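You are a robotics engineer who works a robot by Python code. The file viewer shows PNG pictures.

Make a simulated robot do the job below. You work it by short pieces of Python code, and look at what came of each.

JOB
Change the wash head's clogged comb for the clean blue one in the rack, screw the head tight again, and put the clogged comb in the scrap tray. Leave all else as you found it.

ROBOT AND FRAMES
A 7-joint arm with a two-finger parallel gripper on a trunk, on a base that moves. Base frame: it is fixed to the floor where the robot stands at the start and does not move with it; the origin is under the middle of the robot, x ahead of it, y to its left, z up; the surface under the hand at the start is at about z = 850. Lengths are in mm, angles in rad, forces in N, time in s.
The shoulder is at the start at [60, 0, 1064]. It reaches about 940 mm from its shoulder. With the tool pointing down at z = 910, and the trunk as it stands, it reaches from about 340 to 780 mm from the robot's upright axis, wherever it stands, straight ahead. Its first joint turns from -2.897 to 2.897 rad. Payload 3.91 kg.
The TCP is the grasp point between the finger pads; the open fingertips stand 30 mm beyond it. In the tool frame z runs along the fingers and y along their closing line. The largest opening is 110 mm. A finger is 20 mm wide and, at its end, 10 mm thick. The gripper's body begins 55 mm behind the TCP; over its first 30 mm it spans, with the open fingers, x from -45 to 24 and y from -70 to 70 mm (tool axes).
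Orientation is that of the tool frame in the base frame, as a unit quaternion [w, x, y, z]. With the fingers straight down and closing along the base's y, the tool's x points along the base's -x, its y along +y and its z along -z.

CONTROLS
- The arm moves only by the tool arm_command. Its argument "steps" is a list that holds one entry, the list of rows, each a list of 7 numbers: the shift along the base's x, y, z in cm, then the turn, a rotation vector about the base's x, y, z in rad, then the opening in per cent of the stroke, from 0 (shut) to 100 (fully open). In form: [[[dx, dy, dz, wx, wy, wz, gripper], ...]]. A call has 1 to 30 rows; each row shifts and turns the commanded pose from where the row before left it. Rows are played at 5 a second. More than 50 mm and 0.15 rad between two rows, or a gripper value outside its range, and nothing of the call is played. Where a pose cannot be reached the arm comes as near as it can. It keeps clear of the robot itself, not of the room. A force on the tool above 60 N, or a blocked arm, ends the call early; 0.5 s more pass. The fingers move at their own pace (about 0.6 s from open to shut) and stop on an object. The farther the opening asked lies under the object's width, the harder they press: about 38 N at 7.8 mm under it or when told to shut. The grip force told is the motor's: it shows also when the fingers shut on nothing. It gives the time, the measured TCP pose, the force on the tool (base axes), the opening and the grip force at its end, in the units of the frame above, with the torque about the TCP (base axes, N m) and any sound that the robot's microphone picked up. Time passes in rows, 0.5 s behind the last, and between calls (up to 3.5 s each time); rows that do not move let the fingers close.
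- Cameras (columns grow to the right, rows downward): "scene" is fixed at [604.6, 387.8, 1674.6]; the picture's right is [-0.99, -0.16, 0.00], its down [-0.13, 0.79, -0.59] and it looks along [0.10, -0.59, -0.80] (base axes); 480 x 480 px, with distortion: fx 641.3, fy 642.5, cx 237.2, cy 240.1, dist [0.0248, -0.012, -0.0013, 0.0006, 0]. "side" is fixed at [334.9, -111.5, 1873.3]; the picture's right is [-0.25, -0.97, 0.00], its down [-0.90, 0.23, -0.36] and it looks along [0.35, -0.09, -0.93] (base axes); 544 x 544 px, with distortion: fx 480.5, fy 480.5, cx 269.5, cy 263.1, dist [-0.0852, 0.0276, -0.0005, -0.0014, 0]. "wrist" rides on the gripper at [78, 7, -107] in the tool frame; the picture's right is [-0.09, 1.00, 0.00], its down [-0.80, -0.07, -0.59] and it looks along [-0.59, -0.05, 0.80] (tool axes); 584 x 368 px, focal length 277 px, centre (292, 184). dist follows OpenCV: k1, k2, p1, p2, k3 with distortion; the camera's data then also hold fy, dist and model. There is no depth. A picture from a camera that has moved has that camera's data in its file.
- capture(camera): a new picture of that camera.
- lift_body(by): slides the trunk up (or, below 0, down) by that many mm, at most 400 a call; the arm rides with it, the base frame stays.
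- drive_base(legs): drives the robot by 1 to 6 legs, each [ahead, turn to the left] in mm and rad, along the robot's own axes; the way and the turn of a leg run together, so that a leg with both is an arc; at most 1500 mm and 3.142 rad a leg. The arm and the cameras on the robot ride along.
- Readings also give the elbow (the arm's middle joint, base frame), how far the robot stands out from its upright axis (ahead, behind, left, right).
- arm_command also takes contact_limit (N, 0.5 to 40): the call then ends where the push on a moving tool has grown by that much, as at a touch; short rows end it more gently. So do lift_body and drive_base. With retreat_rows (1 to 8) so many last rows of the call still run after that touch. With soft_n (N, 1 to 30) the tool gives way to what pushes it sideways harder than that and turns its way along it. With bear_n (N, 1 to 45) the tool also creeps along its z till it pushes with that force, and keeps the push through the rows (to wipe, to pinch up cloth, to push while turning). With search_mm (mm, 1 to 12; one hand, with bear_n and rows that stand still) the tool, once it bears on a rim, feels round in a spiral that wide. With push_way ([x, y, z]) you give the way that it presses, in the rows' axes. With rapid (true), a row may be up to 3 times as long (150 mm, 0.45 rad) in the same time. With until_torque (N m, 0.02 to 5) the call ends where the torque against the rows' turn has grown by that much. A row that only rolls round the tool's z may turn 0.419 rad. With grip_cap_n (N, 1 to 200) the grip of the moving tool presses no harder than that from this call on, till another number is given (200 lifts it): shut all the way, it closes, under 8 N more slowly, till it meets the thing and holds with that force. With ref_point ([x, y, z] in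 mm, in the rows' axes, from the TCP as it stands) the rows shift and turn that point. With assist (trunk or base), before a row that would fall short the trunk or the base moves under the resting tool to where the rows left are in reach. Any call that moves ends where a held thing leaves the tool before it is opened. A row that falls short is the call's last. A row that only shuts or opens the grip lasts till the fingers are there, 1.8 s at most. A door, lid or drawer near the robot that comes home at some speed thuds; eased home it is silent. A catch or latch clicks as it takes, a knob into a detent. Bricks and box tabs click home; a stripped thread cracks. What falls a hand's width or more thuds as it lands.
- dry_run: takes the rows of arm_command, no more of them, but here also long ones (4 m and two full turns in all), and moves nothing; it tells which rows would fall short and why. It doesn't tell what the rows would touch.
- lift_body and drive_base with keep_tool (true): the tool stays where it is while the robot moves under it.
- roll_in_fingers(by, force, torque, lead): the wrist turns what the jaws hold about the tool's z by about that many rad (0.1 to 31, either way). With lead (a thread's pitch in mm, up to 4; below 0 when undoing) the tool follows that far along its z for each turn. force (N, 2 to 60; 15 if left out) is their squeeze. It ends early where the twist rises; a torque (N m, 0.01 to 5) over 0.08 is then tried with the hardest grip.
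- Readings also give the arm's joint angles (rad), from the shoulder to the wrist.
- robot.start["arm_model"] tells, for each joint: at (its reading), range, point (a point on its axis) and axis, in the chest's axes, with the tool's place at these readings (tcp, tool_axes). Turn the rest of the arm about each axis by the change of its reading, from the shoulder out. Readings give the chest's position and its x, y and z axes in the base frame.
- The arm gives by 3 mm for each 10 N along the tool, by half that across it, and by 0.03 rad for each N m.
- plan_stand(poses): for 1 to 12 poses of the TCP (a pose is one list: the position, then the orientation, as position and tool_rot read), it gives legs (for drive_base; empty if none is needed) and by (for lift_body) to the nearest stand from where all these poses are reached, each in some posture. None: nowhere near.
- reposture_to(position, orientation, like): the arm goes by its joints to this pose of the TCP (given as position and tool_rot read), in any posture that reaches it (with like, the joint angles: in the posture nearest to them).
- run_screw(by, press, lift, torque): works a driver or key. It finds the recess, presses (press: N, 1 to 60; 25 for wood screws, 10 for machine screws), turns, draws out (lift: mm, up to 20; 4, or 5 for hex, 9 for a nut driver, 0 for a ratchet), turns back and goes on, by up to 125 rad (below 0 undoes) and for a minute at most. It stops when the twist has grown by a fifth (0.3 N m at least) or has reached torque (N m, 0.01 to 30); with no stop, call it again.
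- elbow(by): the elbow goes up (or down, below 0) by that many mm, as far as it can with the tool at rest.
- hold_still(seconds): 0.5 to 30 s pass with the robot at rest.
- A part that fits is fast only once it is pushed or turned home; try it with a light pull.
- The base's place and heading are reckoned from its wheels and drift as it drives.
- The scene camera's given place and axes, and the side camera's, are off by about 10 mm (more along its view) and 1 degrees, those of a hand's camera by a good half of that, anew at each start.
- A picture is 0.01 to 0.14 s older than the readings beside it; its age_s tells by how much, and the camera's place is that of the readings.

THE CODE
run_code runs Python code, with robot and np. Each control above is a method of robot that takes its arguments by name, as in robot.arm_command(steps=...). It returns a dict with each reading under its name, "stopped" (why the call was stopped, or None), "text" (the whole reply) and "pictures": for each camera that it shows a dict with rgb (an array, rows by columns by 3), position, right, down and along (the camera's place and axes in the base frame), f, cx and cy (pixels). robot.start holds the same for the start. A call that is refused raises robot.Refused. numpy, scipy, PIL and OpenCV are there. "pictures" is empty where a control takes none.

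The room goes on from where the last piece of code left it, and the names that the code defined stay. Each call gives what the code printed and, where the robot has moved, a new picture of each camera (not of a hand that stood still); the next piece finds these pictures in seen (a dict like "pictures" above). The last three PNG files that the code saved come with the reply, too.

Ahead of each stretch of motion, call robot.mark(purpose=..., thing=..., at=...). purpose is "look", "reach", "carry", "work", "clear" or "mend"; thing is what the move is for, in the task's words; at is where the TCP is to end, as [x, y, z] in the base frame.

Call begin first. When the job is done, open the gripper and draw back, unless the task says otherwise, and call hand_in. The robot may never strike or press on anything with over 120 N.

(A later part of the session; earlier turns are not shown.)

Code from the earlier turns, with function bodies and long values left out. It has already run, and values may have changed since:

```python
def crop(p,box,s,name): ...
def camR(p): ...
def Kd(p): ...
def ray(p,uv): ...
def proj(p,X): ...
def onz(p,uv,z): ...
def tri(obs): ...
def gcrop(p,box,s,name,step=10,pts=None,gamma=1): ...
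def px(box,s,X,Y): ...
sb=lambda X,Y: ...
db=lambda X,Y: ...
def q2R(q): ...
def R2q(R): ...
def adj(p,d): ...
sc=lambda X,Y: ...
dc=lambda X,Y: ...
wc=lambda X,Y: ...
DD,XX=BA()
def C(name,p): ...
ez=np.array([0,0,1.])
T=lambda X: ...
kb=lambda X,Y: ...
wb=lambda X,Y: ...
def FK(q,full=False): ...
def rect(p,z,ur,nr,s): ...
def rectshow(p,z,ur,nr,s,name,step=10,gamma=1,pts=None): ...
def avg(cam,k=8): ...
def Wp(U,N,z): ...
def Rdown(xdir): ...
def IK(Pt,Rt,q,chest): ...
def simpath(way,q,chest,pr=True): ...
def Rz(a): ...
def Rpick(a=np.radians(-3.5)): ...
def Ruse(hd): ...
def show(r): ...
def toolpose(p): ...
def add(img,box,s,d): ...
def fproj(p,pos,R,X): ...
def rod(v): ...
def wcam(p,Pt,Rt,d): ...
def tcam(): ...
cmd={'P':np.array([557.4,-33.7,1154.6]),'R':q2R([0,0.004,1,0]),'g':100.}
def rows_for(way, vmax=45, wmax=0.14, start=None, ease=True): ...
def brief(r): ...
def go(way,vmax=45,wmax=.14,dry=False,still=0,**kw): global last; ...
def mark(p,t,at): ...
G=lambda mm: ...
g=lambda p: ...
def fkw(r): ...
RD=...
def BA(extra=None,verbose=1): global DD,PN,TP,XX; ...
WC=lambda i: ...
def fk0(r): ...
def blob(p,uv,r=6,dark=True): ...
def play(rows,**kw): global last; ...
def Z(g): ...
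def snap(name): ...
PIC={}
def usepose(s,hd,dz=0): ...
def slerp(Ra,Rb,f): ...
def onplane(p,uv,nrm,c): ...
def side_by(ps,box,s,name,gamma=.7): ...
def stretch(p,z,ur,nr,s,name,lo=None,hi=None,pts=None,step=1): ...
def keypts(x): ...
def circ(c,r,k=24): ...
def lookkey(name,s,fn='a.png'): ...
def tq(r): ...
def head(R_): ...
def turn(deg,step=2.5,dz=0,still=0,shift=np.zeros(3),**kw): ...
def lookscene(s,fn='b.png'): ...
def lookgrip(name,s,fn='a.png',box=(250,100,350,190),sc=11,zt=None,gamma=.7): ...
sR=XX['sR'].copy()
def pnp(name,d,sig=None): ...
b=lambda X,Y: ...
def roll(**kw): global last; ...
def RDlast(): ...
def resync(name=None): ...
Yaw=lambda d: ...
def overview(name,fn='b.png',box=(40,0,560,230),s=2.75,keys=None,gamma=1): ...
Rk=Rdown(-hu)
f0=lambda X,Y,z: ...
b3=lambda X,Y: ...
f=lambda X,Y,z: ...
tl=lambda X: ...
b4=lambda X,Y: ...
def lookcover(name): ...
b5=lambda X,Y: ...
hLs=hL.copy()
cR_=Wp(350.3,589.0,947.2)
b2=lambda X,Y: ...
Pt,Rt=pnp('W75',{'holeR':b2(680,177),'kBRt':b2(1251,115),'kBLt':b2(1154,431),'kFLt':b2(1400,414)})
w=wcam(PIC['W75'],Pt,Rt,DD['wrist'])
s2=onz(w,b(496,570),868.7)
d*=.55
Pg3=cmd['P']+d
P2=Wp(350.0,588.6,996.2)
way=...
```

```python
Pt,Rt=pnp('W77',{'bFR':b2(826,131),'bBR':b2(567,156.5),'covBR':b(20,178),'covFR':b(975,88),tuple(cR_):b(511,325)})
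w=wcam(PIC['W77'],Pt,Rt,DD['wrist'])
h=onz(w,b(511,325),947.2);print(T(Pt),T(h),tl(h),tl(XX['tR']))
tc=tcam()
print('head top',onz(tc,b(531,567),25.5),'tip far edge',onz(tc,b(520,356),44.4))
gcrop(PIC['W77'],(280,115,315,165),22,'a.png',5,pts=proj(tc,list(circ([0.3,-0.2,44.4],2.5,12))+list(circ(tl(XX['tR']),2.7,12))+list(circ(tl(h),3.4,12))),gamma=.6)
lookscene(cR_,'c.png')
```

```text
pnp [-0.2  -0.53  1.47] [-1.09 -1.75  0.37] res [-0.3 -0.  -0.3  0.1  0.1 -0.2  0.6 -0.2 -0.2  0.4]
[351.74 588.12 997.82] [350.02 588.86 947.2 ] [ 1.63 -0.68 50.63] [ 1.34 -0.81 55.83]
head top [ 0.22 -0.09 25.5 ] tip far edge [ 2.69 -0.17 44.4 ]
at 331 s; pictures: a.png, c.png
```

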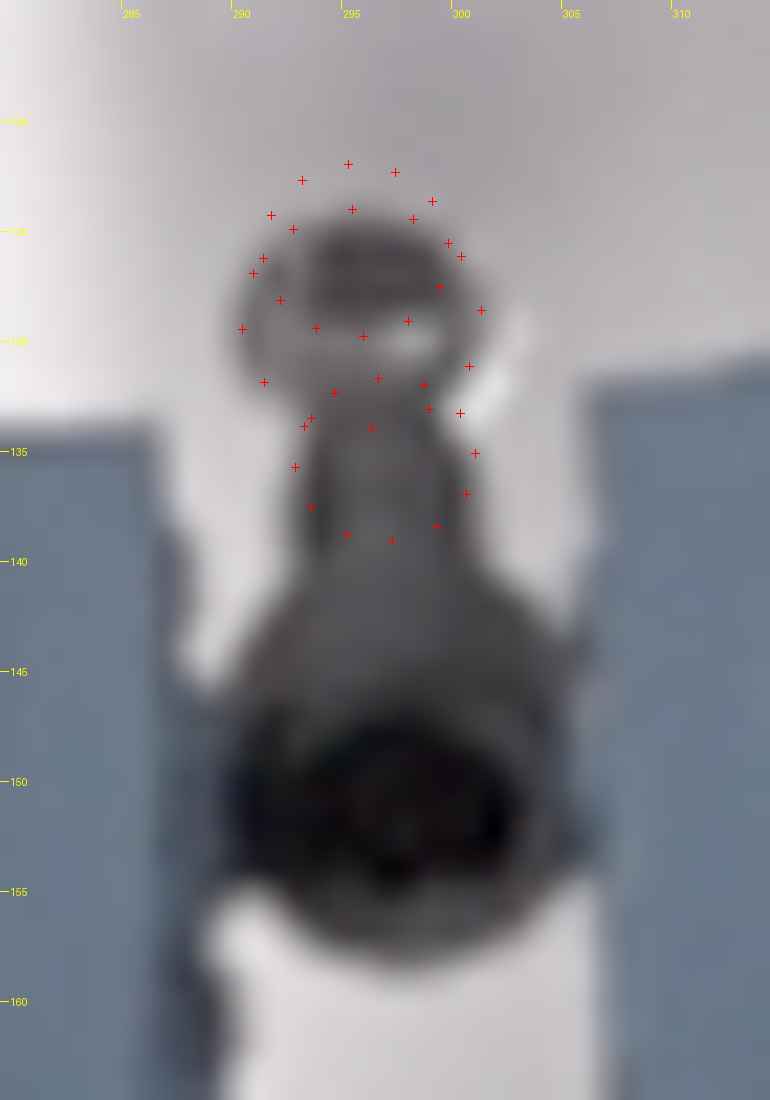

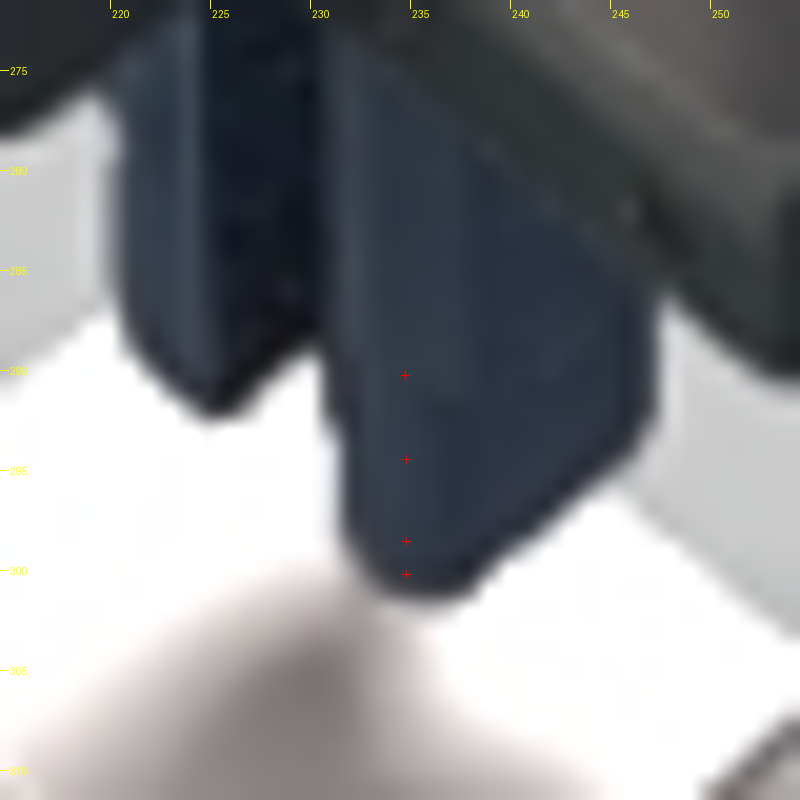

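```python
P2b=P2+(Wp(-.7,.3,0)-Wp(0,0,0))
mark('carry','second screw of the wash head',P2b-16*ez)
r=go([(P2b-4*ez,Rk,0,2),(P2b-16.5*ez,Rk,0,1.8)],contact_limit=3)
p=lookgrip('W78',cR_,'a.png',zt=25.5)
overview('W78','b.png',keys=['covFR','covBR','bFR','bBR','rFL','rBL'])
```

```text
t 333.2 stop stopped in row 9: the force on the tool changed by as much as was asked; the commanded pose now lies on the row's line, as far along as the tool got T [350.42 589.02 984.5 ] dev [0. 0. 0.] [0. 0. 0.] F [-0.7, -0.7, 0.2] M [0.0, 0.02, -0.03] w 8.7 22.4 q [0.278, 0.436, 0.208, 1.871, -0.117, 0.848, -0.962]
    {"joints allow a turn about the tool's z of": [4.887, -2.793], 'stopped in row 9': "the force on the tool changed by as much as was asked; the commanded pose now lies on the row's line, as far along as the tool got"}
W78 read [0. 0. 0.] fk [-0.4   0.74 -0.28] cam [ 1.03 -0.47  0.95]
target in tool [-0.15  0.35 37.16] px [298.21 141.64]
at 333 s; pictures: scene, wrist, side, a.png, b.png
```

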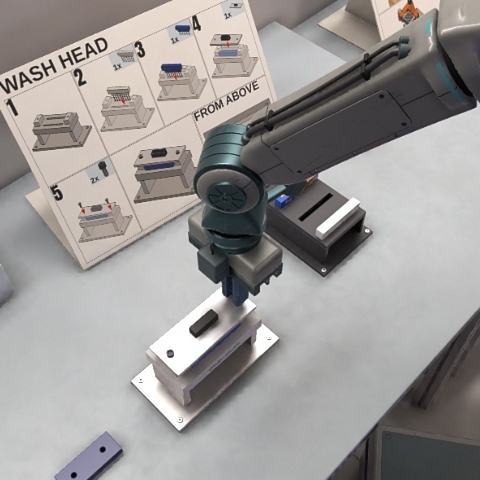

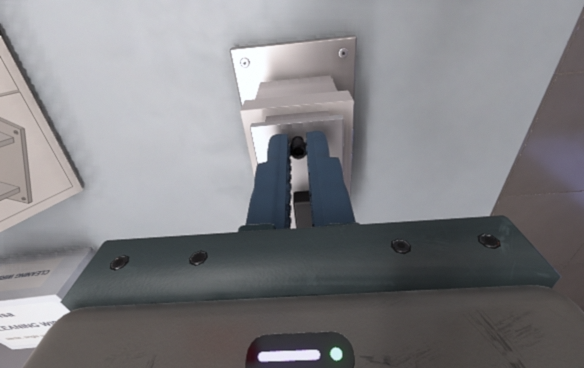

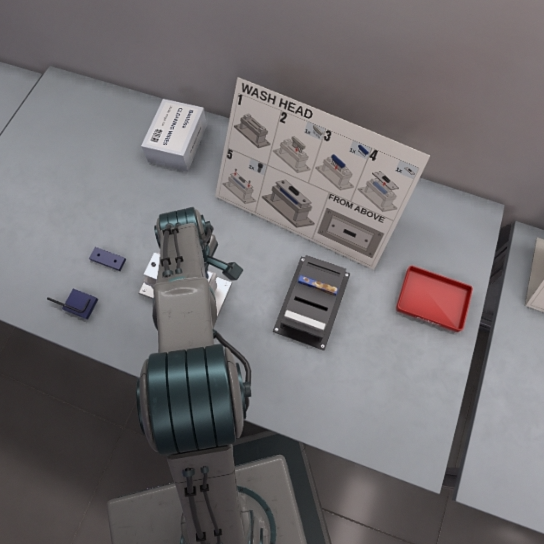

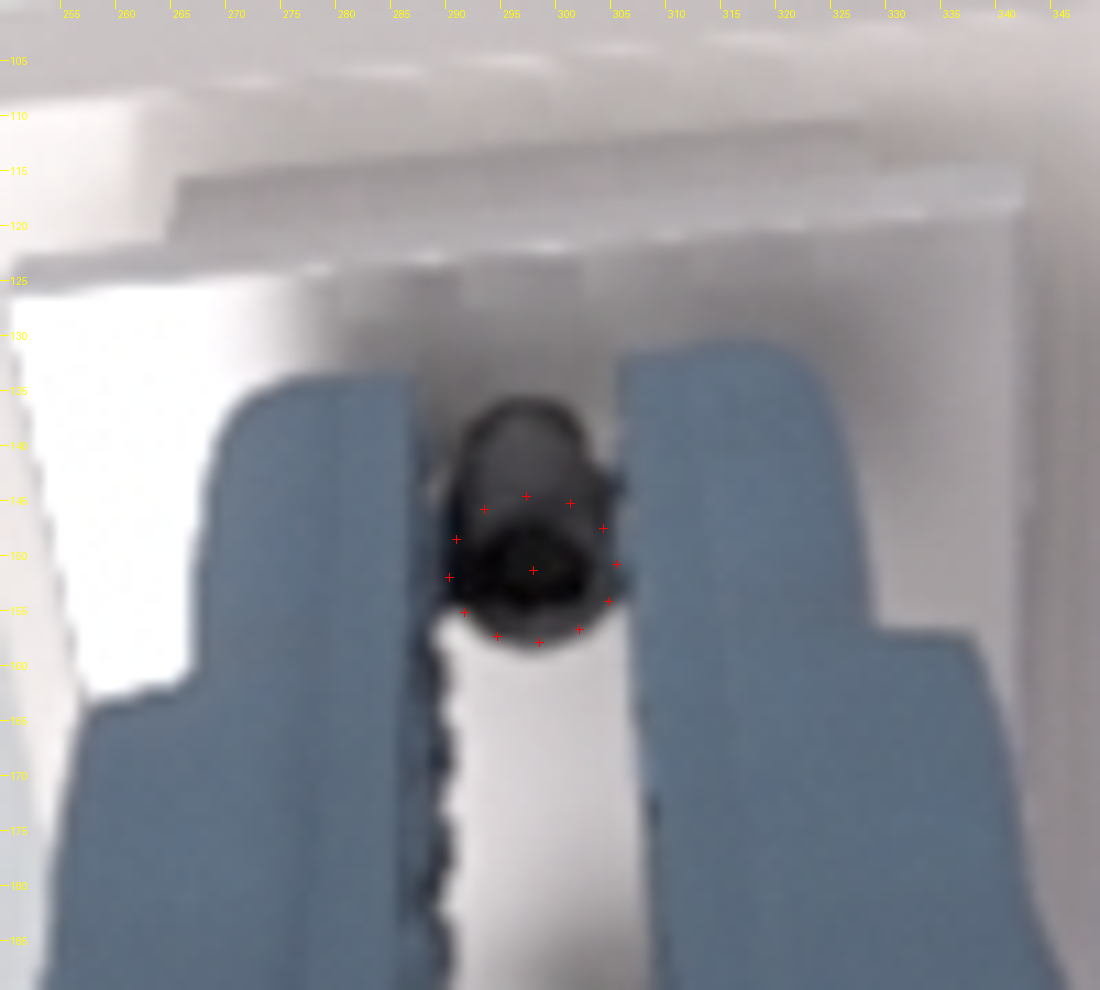

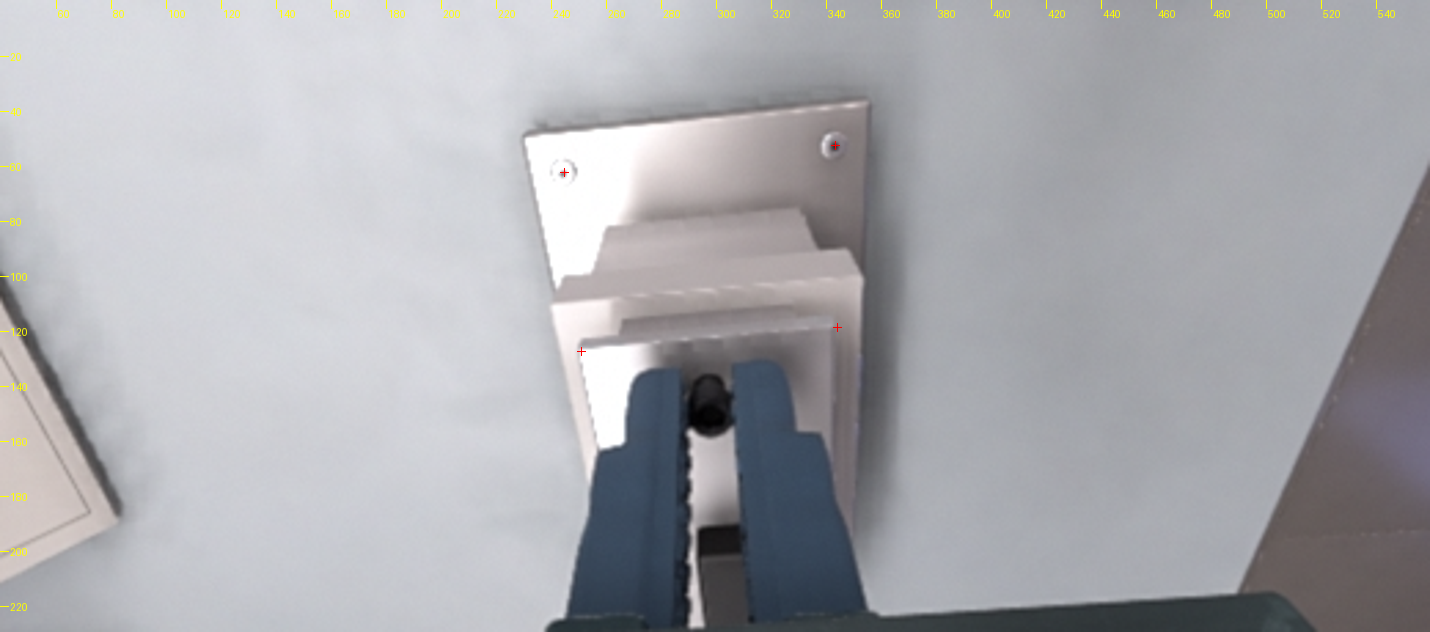

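```python
cmd.update(P=np.r_[P2b[:2],cmd['P'][2]],R=Rk)
mark('work','right screw of the wash head',cmd['P']-6*ez)
r=play([[0,0,-.055,0,0,0,0]]*2,contact_limit=6)
r=roll(by=30,lead=0.9,force=15)
print(r['text'])
p=lookgrip('W79',sR,'a.png',zt=26.2)
PIC['W79']=avg('wrist',8)
overview('W79','b.png',keys=['covFL','covFR','covBL','covBR','bFL','bBL','bFR','bBR','rFL','rFR','rBL'])
```

```text
t 333.8 stop None T [349.81 588.84 984.5 ] dev [ 0.51 -0.06  1.1 ] [ 3. -1. -3.] F [0.1, 1.4, -0.5] M [0.09, -0.07, 0.0] w 8.7 22.3 q [0.281, 0.435, 0.209, 1.874, -0.113, 0.845, -0.967]
    {"joints allow a turn about the tool's z of": [4.887, -2.793]}
t 396.1 stop None T [349.54 588.3  979.5 ] dev [ 0.24 -0.6   1.88] [ 10. -17.   0.] F [-0.6, -0.3, 1.1] M [-0.02, -0.01, 0.03] w 15.8 0.1 q [-0.548, 0.588, -0.873, 1.892, 0.581, 0.92, 3.005]
    {'mean force': [-0.35, -0.28, 0.36], 'fingers rolled': 28.99, 'strokes': 12}
   yaw -27.299463870203347
time_s: 396.1
position: [681.9, -57.3, 979.5]
tool_rot: [-0.007, 0.972, -0.236, 0.007]
ft_force: [-0.6, -0.3, 1.1]
mean force: [-0.35, -0.28, 0.36]
wrist_torque: [-0.02, -0.01, 0.03]
gripper_width: 15.8
grasp_force: 0.1
joint angles: [-0.548, 0.588, -0.873, 1.892, 0.581, 0.92, 3.005]
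elbow: [420.6, 95.0, 1370.6]
trunk travel left (down, up): [-511.0, 99.0]
robot x, y, heading: [148.6, -1.0, -0.006]
stands out: [625.0, 250.0, 258.0, 258.0]
chest position: [148.4, -0.9, 1065.5]
chest axes: [[1.0, -0.0077, 0.0], [0.0077, 1.0, 0.0001], [0.0, -0.0001, 1.0]]
fingers rolled: 28.99
strokes: 12
W79 read [ 0.24 -0.6   1.88] fk [ 0.34 -0.21 -0.31] cam [ 0.87 -0.84  2.58]
target in tool [ 0.32 -0.03 26.36] px [297.84 150.11]
at 396 s; pictures: scene, wrist, side, a.png, b.png
```

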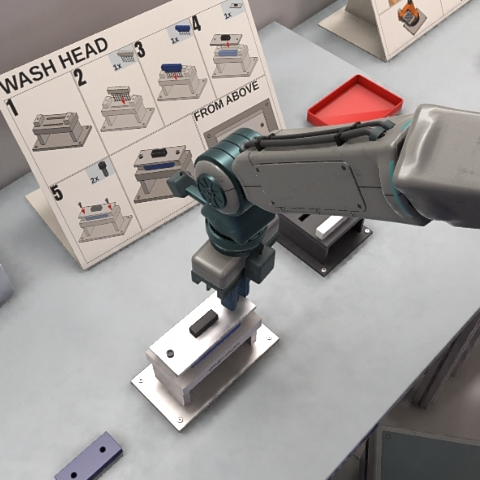

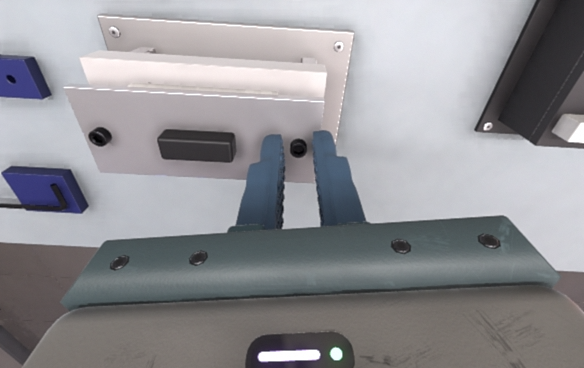

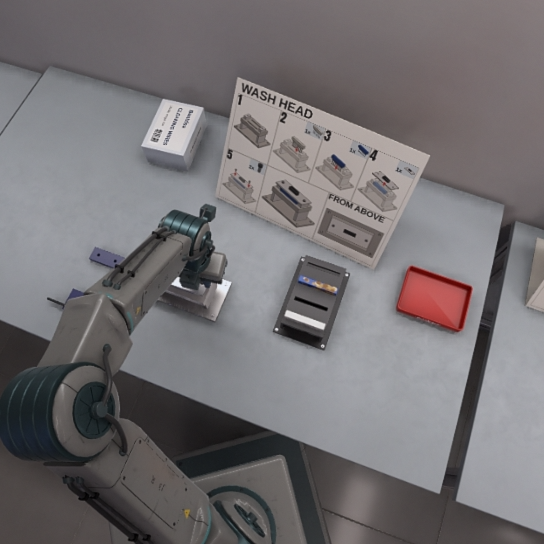

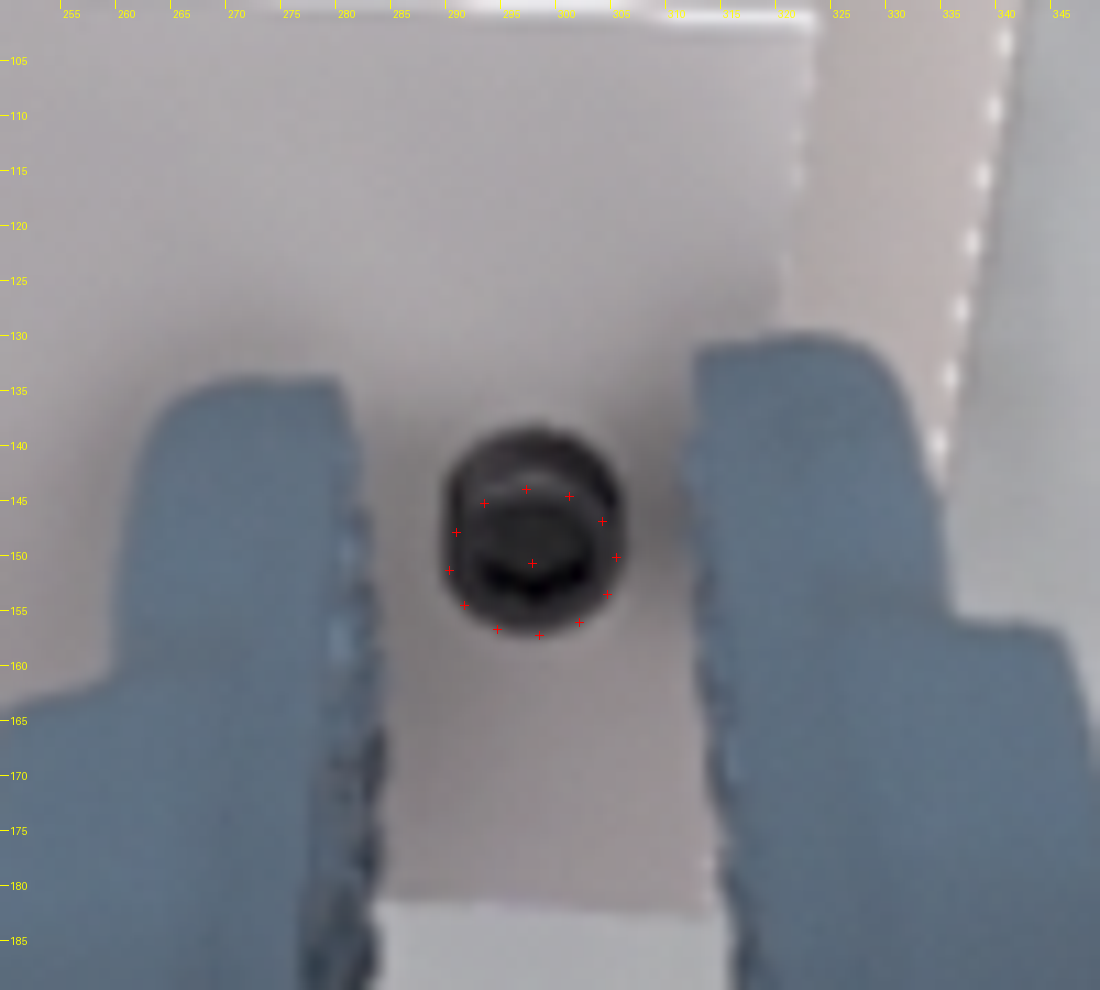

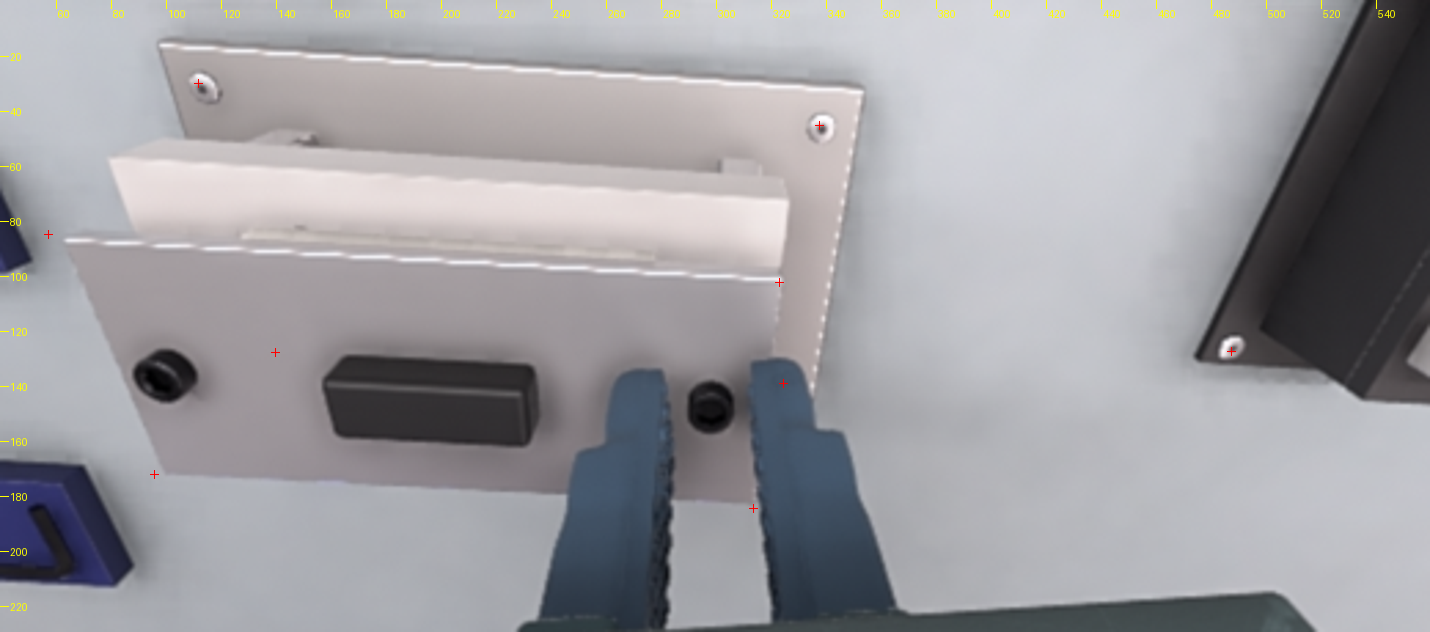

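```python
Pt,Rt=pnp('W79',{'bBR':b2(821,128),'bBL':b2(203,87),'rFL':b2(1232,348),'covBR':b2(781,280),'covBL':b2(64,241),'covFL':b2(165,472),'knBL':b2(323,382),'knFL':b2(337,436),'knFR':b2(528,446),'knBR':b2(526,392)},sig=np.array([2,2,2,.02,.02,.02]))
print(T(Pt),Rt[:,2])
w=wcam(PIC['W79'],Pt,Rt,DD['wrist'])
for z in (951.5,952.3,953): print(z,'right top',T(onz(w,b(533,557),z)),'left top',T(onz(w,b2(158,379),z)))
stretch(w,952.3,(342.3,358.3),(581,597),50,'a.png',hi=50)
stretch(w,952.3,(454.5,470.5),(581.3,597.3),50,'b.png',hi=50)
```

```text
pnp [1.03 0.33 2.21] [-3.   -0.42 -5.26] res [-0.4 -0.8  1.   0.4 -0.6 -0.2  0.8  0.1 -0.3 -1.3  0.4  0.7 -0.3  0.2  0.3 -0.   0.   0.5 -0.9  0.4]
[350.62 588.83 980.61] [ 0.02  0.01 -1.  ]
951.5 right top [350.91 587.85 951.5 ] left top [463.42 589.6  951.5 ]
952.3 right top [350.94 588.3  952.3 ] left top [462.8  590.04 952.3 ]
953 right top [350.97 588.68 953.  ] left top [462.26 590.41 953.  ]
at 396 s; pictures: a.png, b.png
```

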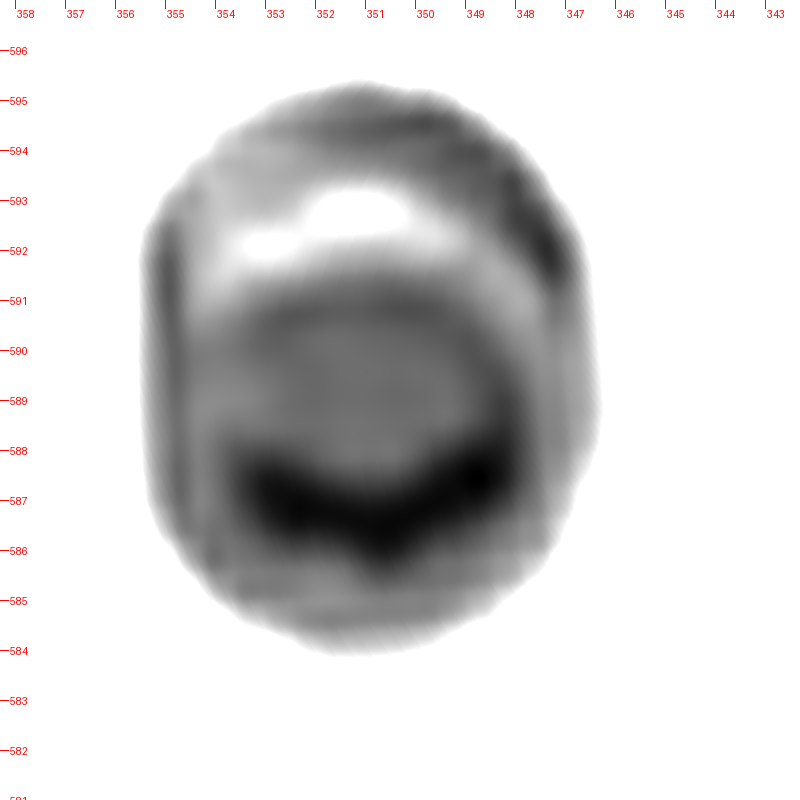

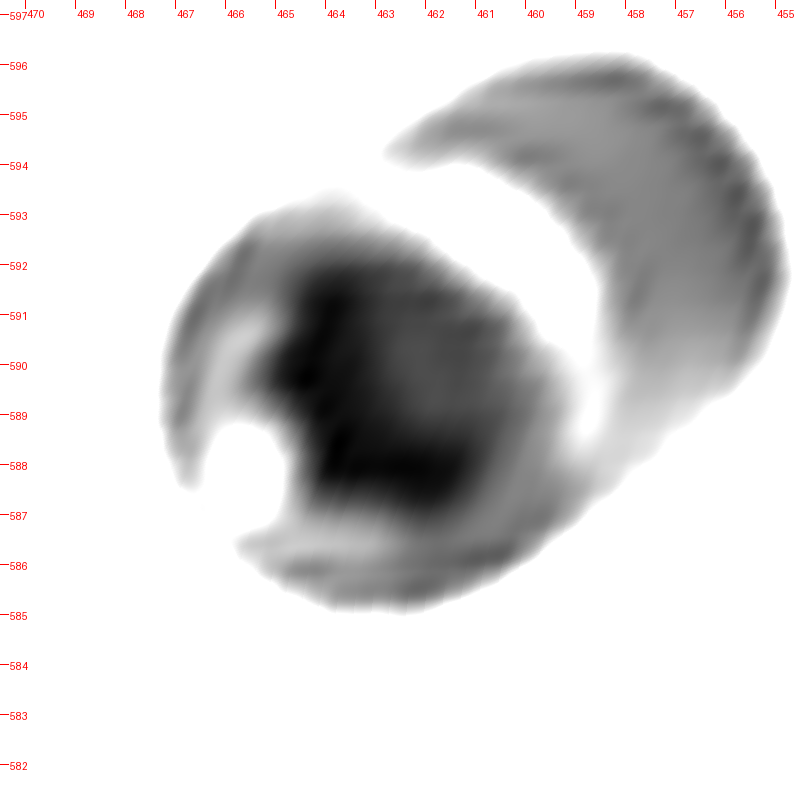

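```python
resync();cmd['g']=G(15.8)
mark('work','right screw of the wash head',cmd['P'])
r=roll(by=6,lead=0.3,force=15)
print(r['text'])
p=lookgrip('W80',sR,'a.png',zt=26.2)
PIC['W80']=avg('wrist',8)
overview('W80','b.png',keys=['covFL','covFR','covBL','covBR','bFL','bBL','bFR','bBR','rFL','rFR','rBL'])
w=wcam(PIC['W80'],*RD['W80'],DD['wrist'])
stretch(w,951,(342.3,358.3),(581,597),50,'c.png',hi=80)
```

```text
t 426.8 stop it turns too hard, or the strokes slip, at about 0.16 N m T [349.88 588.43 979.4 ] dev [ 0.29 -0.07  1.21] [ 7. -8.  0.] F [-0.5, -0.7, -0.2] M [0.03, 0.04, -0.01] w 15.4 0.1 q [0.19, 0.436, 0.098, 1.887, -0.047, 0.813, -0.639]
    {'mean force': [0.08, 0.26, -0.39], 'fingers rolled': 1.92, 'strokes': 7}
   yaw -147.84198487132528
time_s: 426.8
position: [682.2, -57.1, 979.4]
tool_rot: [0.005, -0.277, 0.961, 0.002]
ft_force: [-0.5, -0.7, -0.2]
mean force: [0.08, 0.26, -0.39]
wrist_torque: [0.03, 0.04, -0.01]
gripper_width: 15.4
grasp_force: 0.1
joint angles: [0.19, 0.436, 0.098, 1.887, -0.047, 0.813, -0.639]
elbow: [400.3, -36.1, 1394.9]
trunk travel left (down, up): [-511.0, 99.0]
robot x, y, heading: [148.6, -1.0, -0.006]
stands out: [585.0, 250.0, 258.0, 258.0]
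chest position: [148.4, -0.7, 1065.5]
chest axes: [[1.0, -0.0078, -0.0001], [0.0078, 1.0, -0.0001], [0.0001, 0.0001, 1.0]]
fingers rolled: 1.92
strokes: 7
stopped: it turns too hard, or the strokes slip, at about 0.16 N m
W80 read [ 0.29 -0.07  1.21] fk [ 1.69 -0.2  -1.21] cam [1.23 0.67 1.14]
target in tool [ 0.46 -0.76 26.14] px [296.52 150.19]
at 427 s; pictures: scene, wrist, side, a.png, b.png, c.png
```

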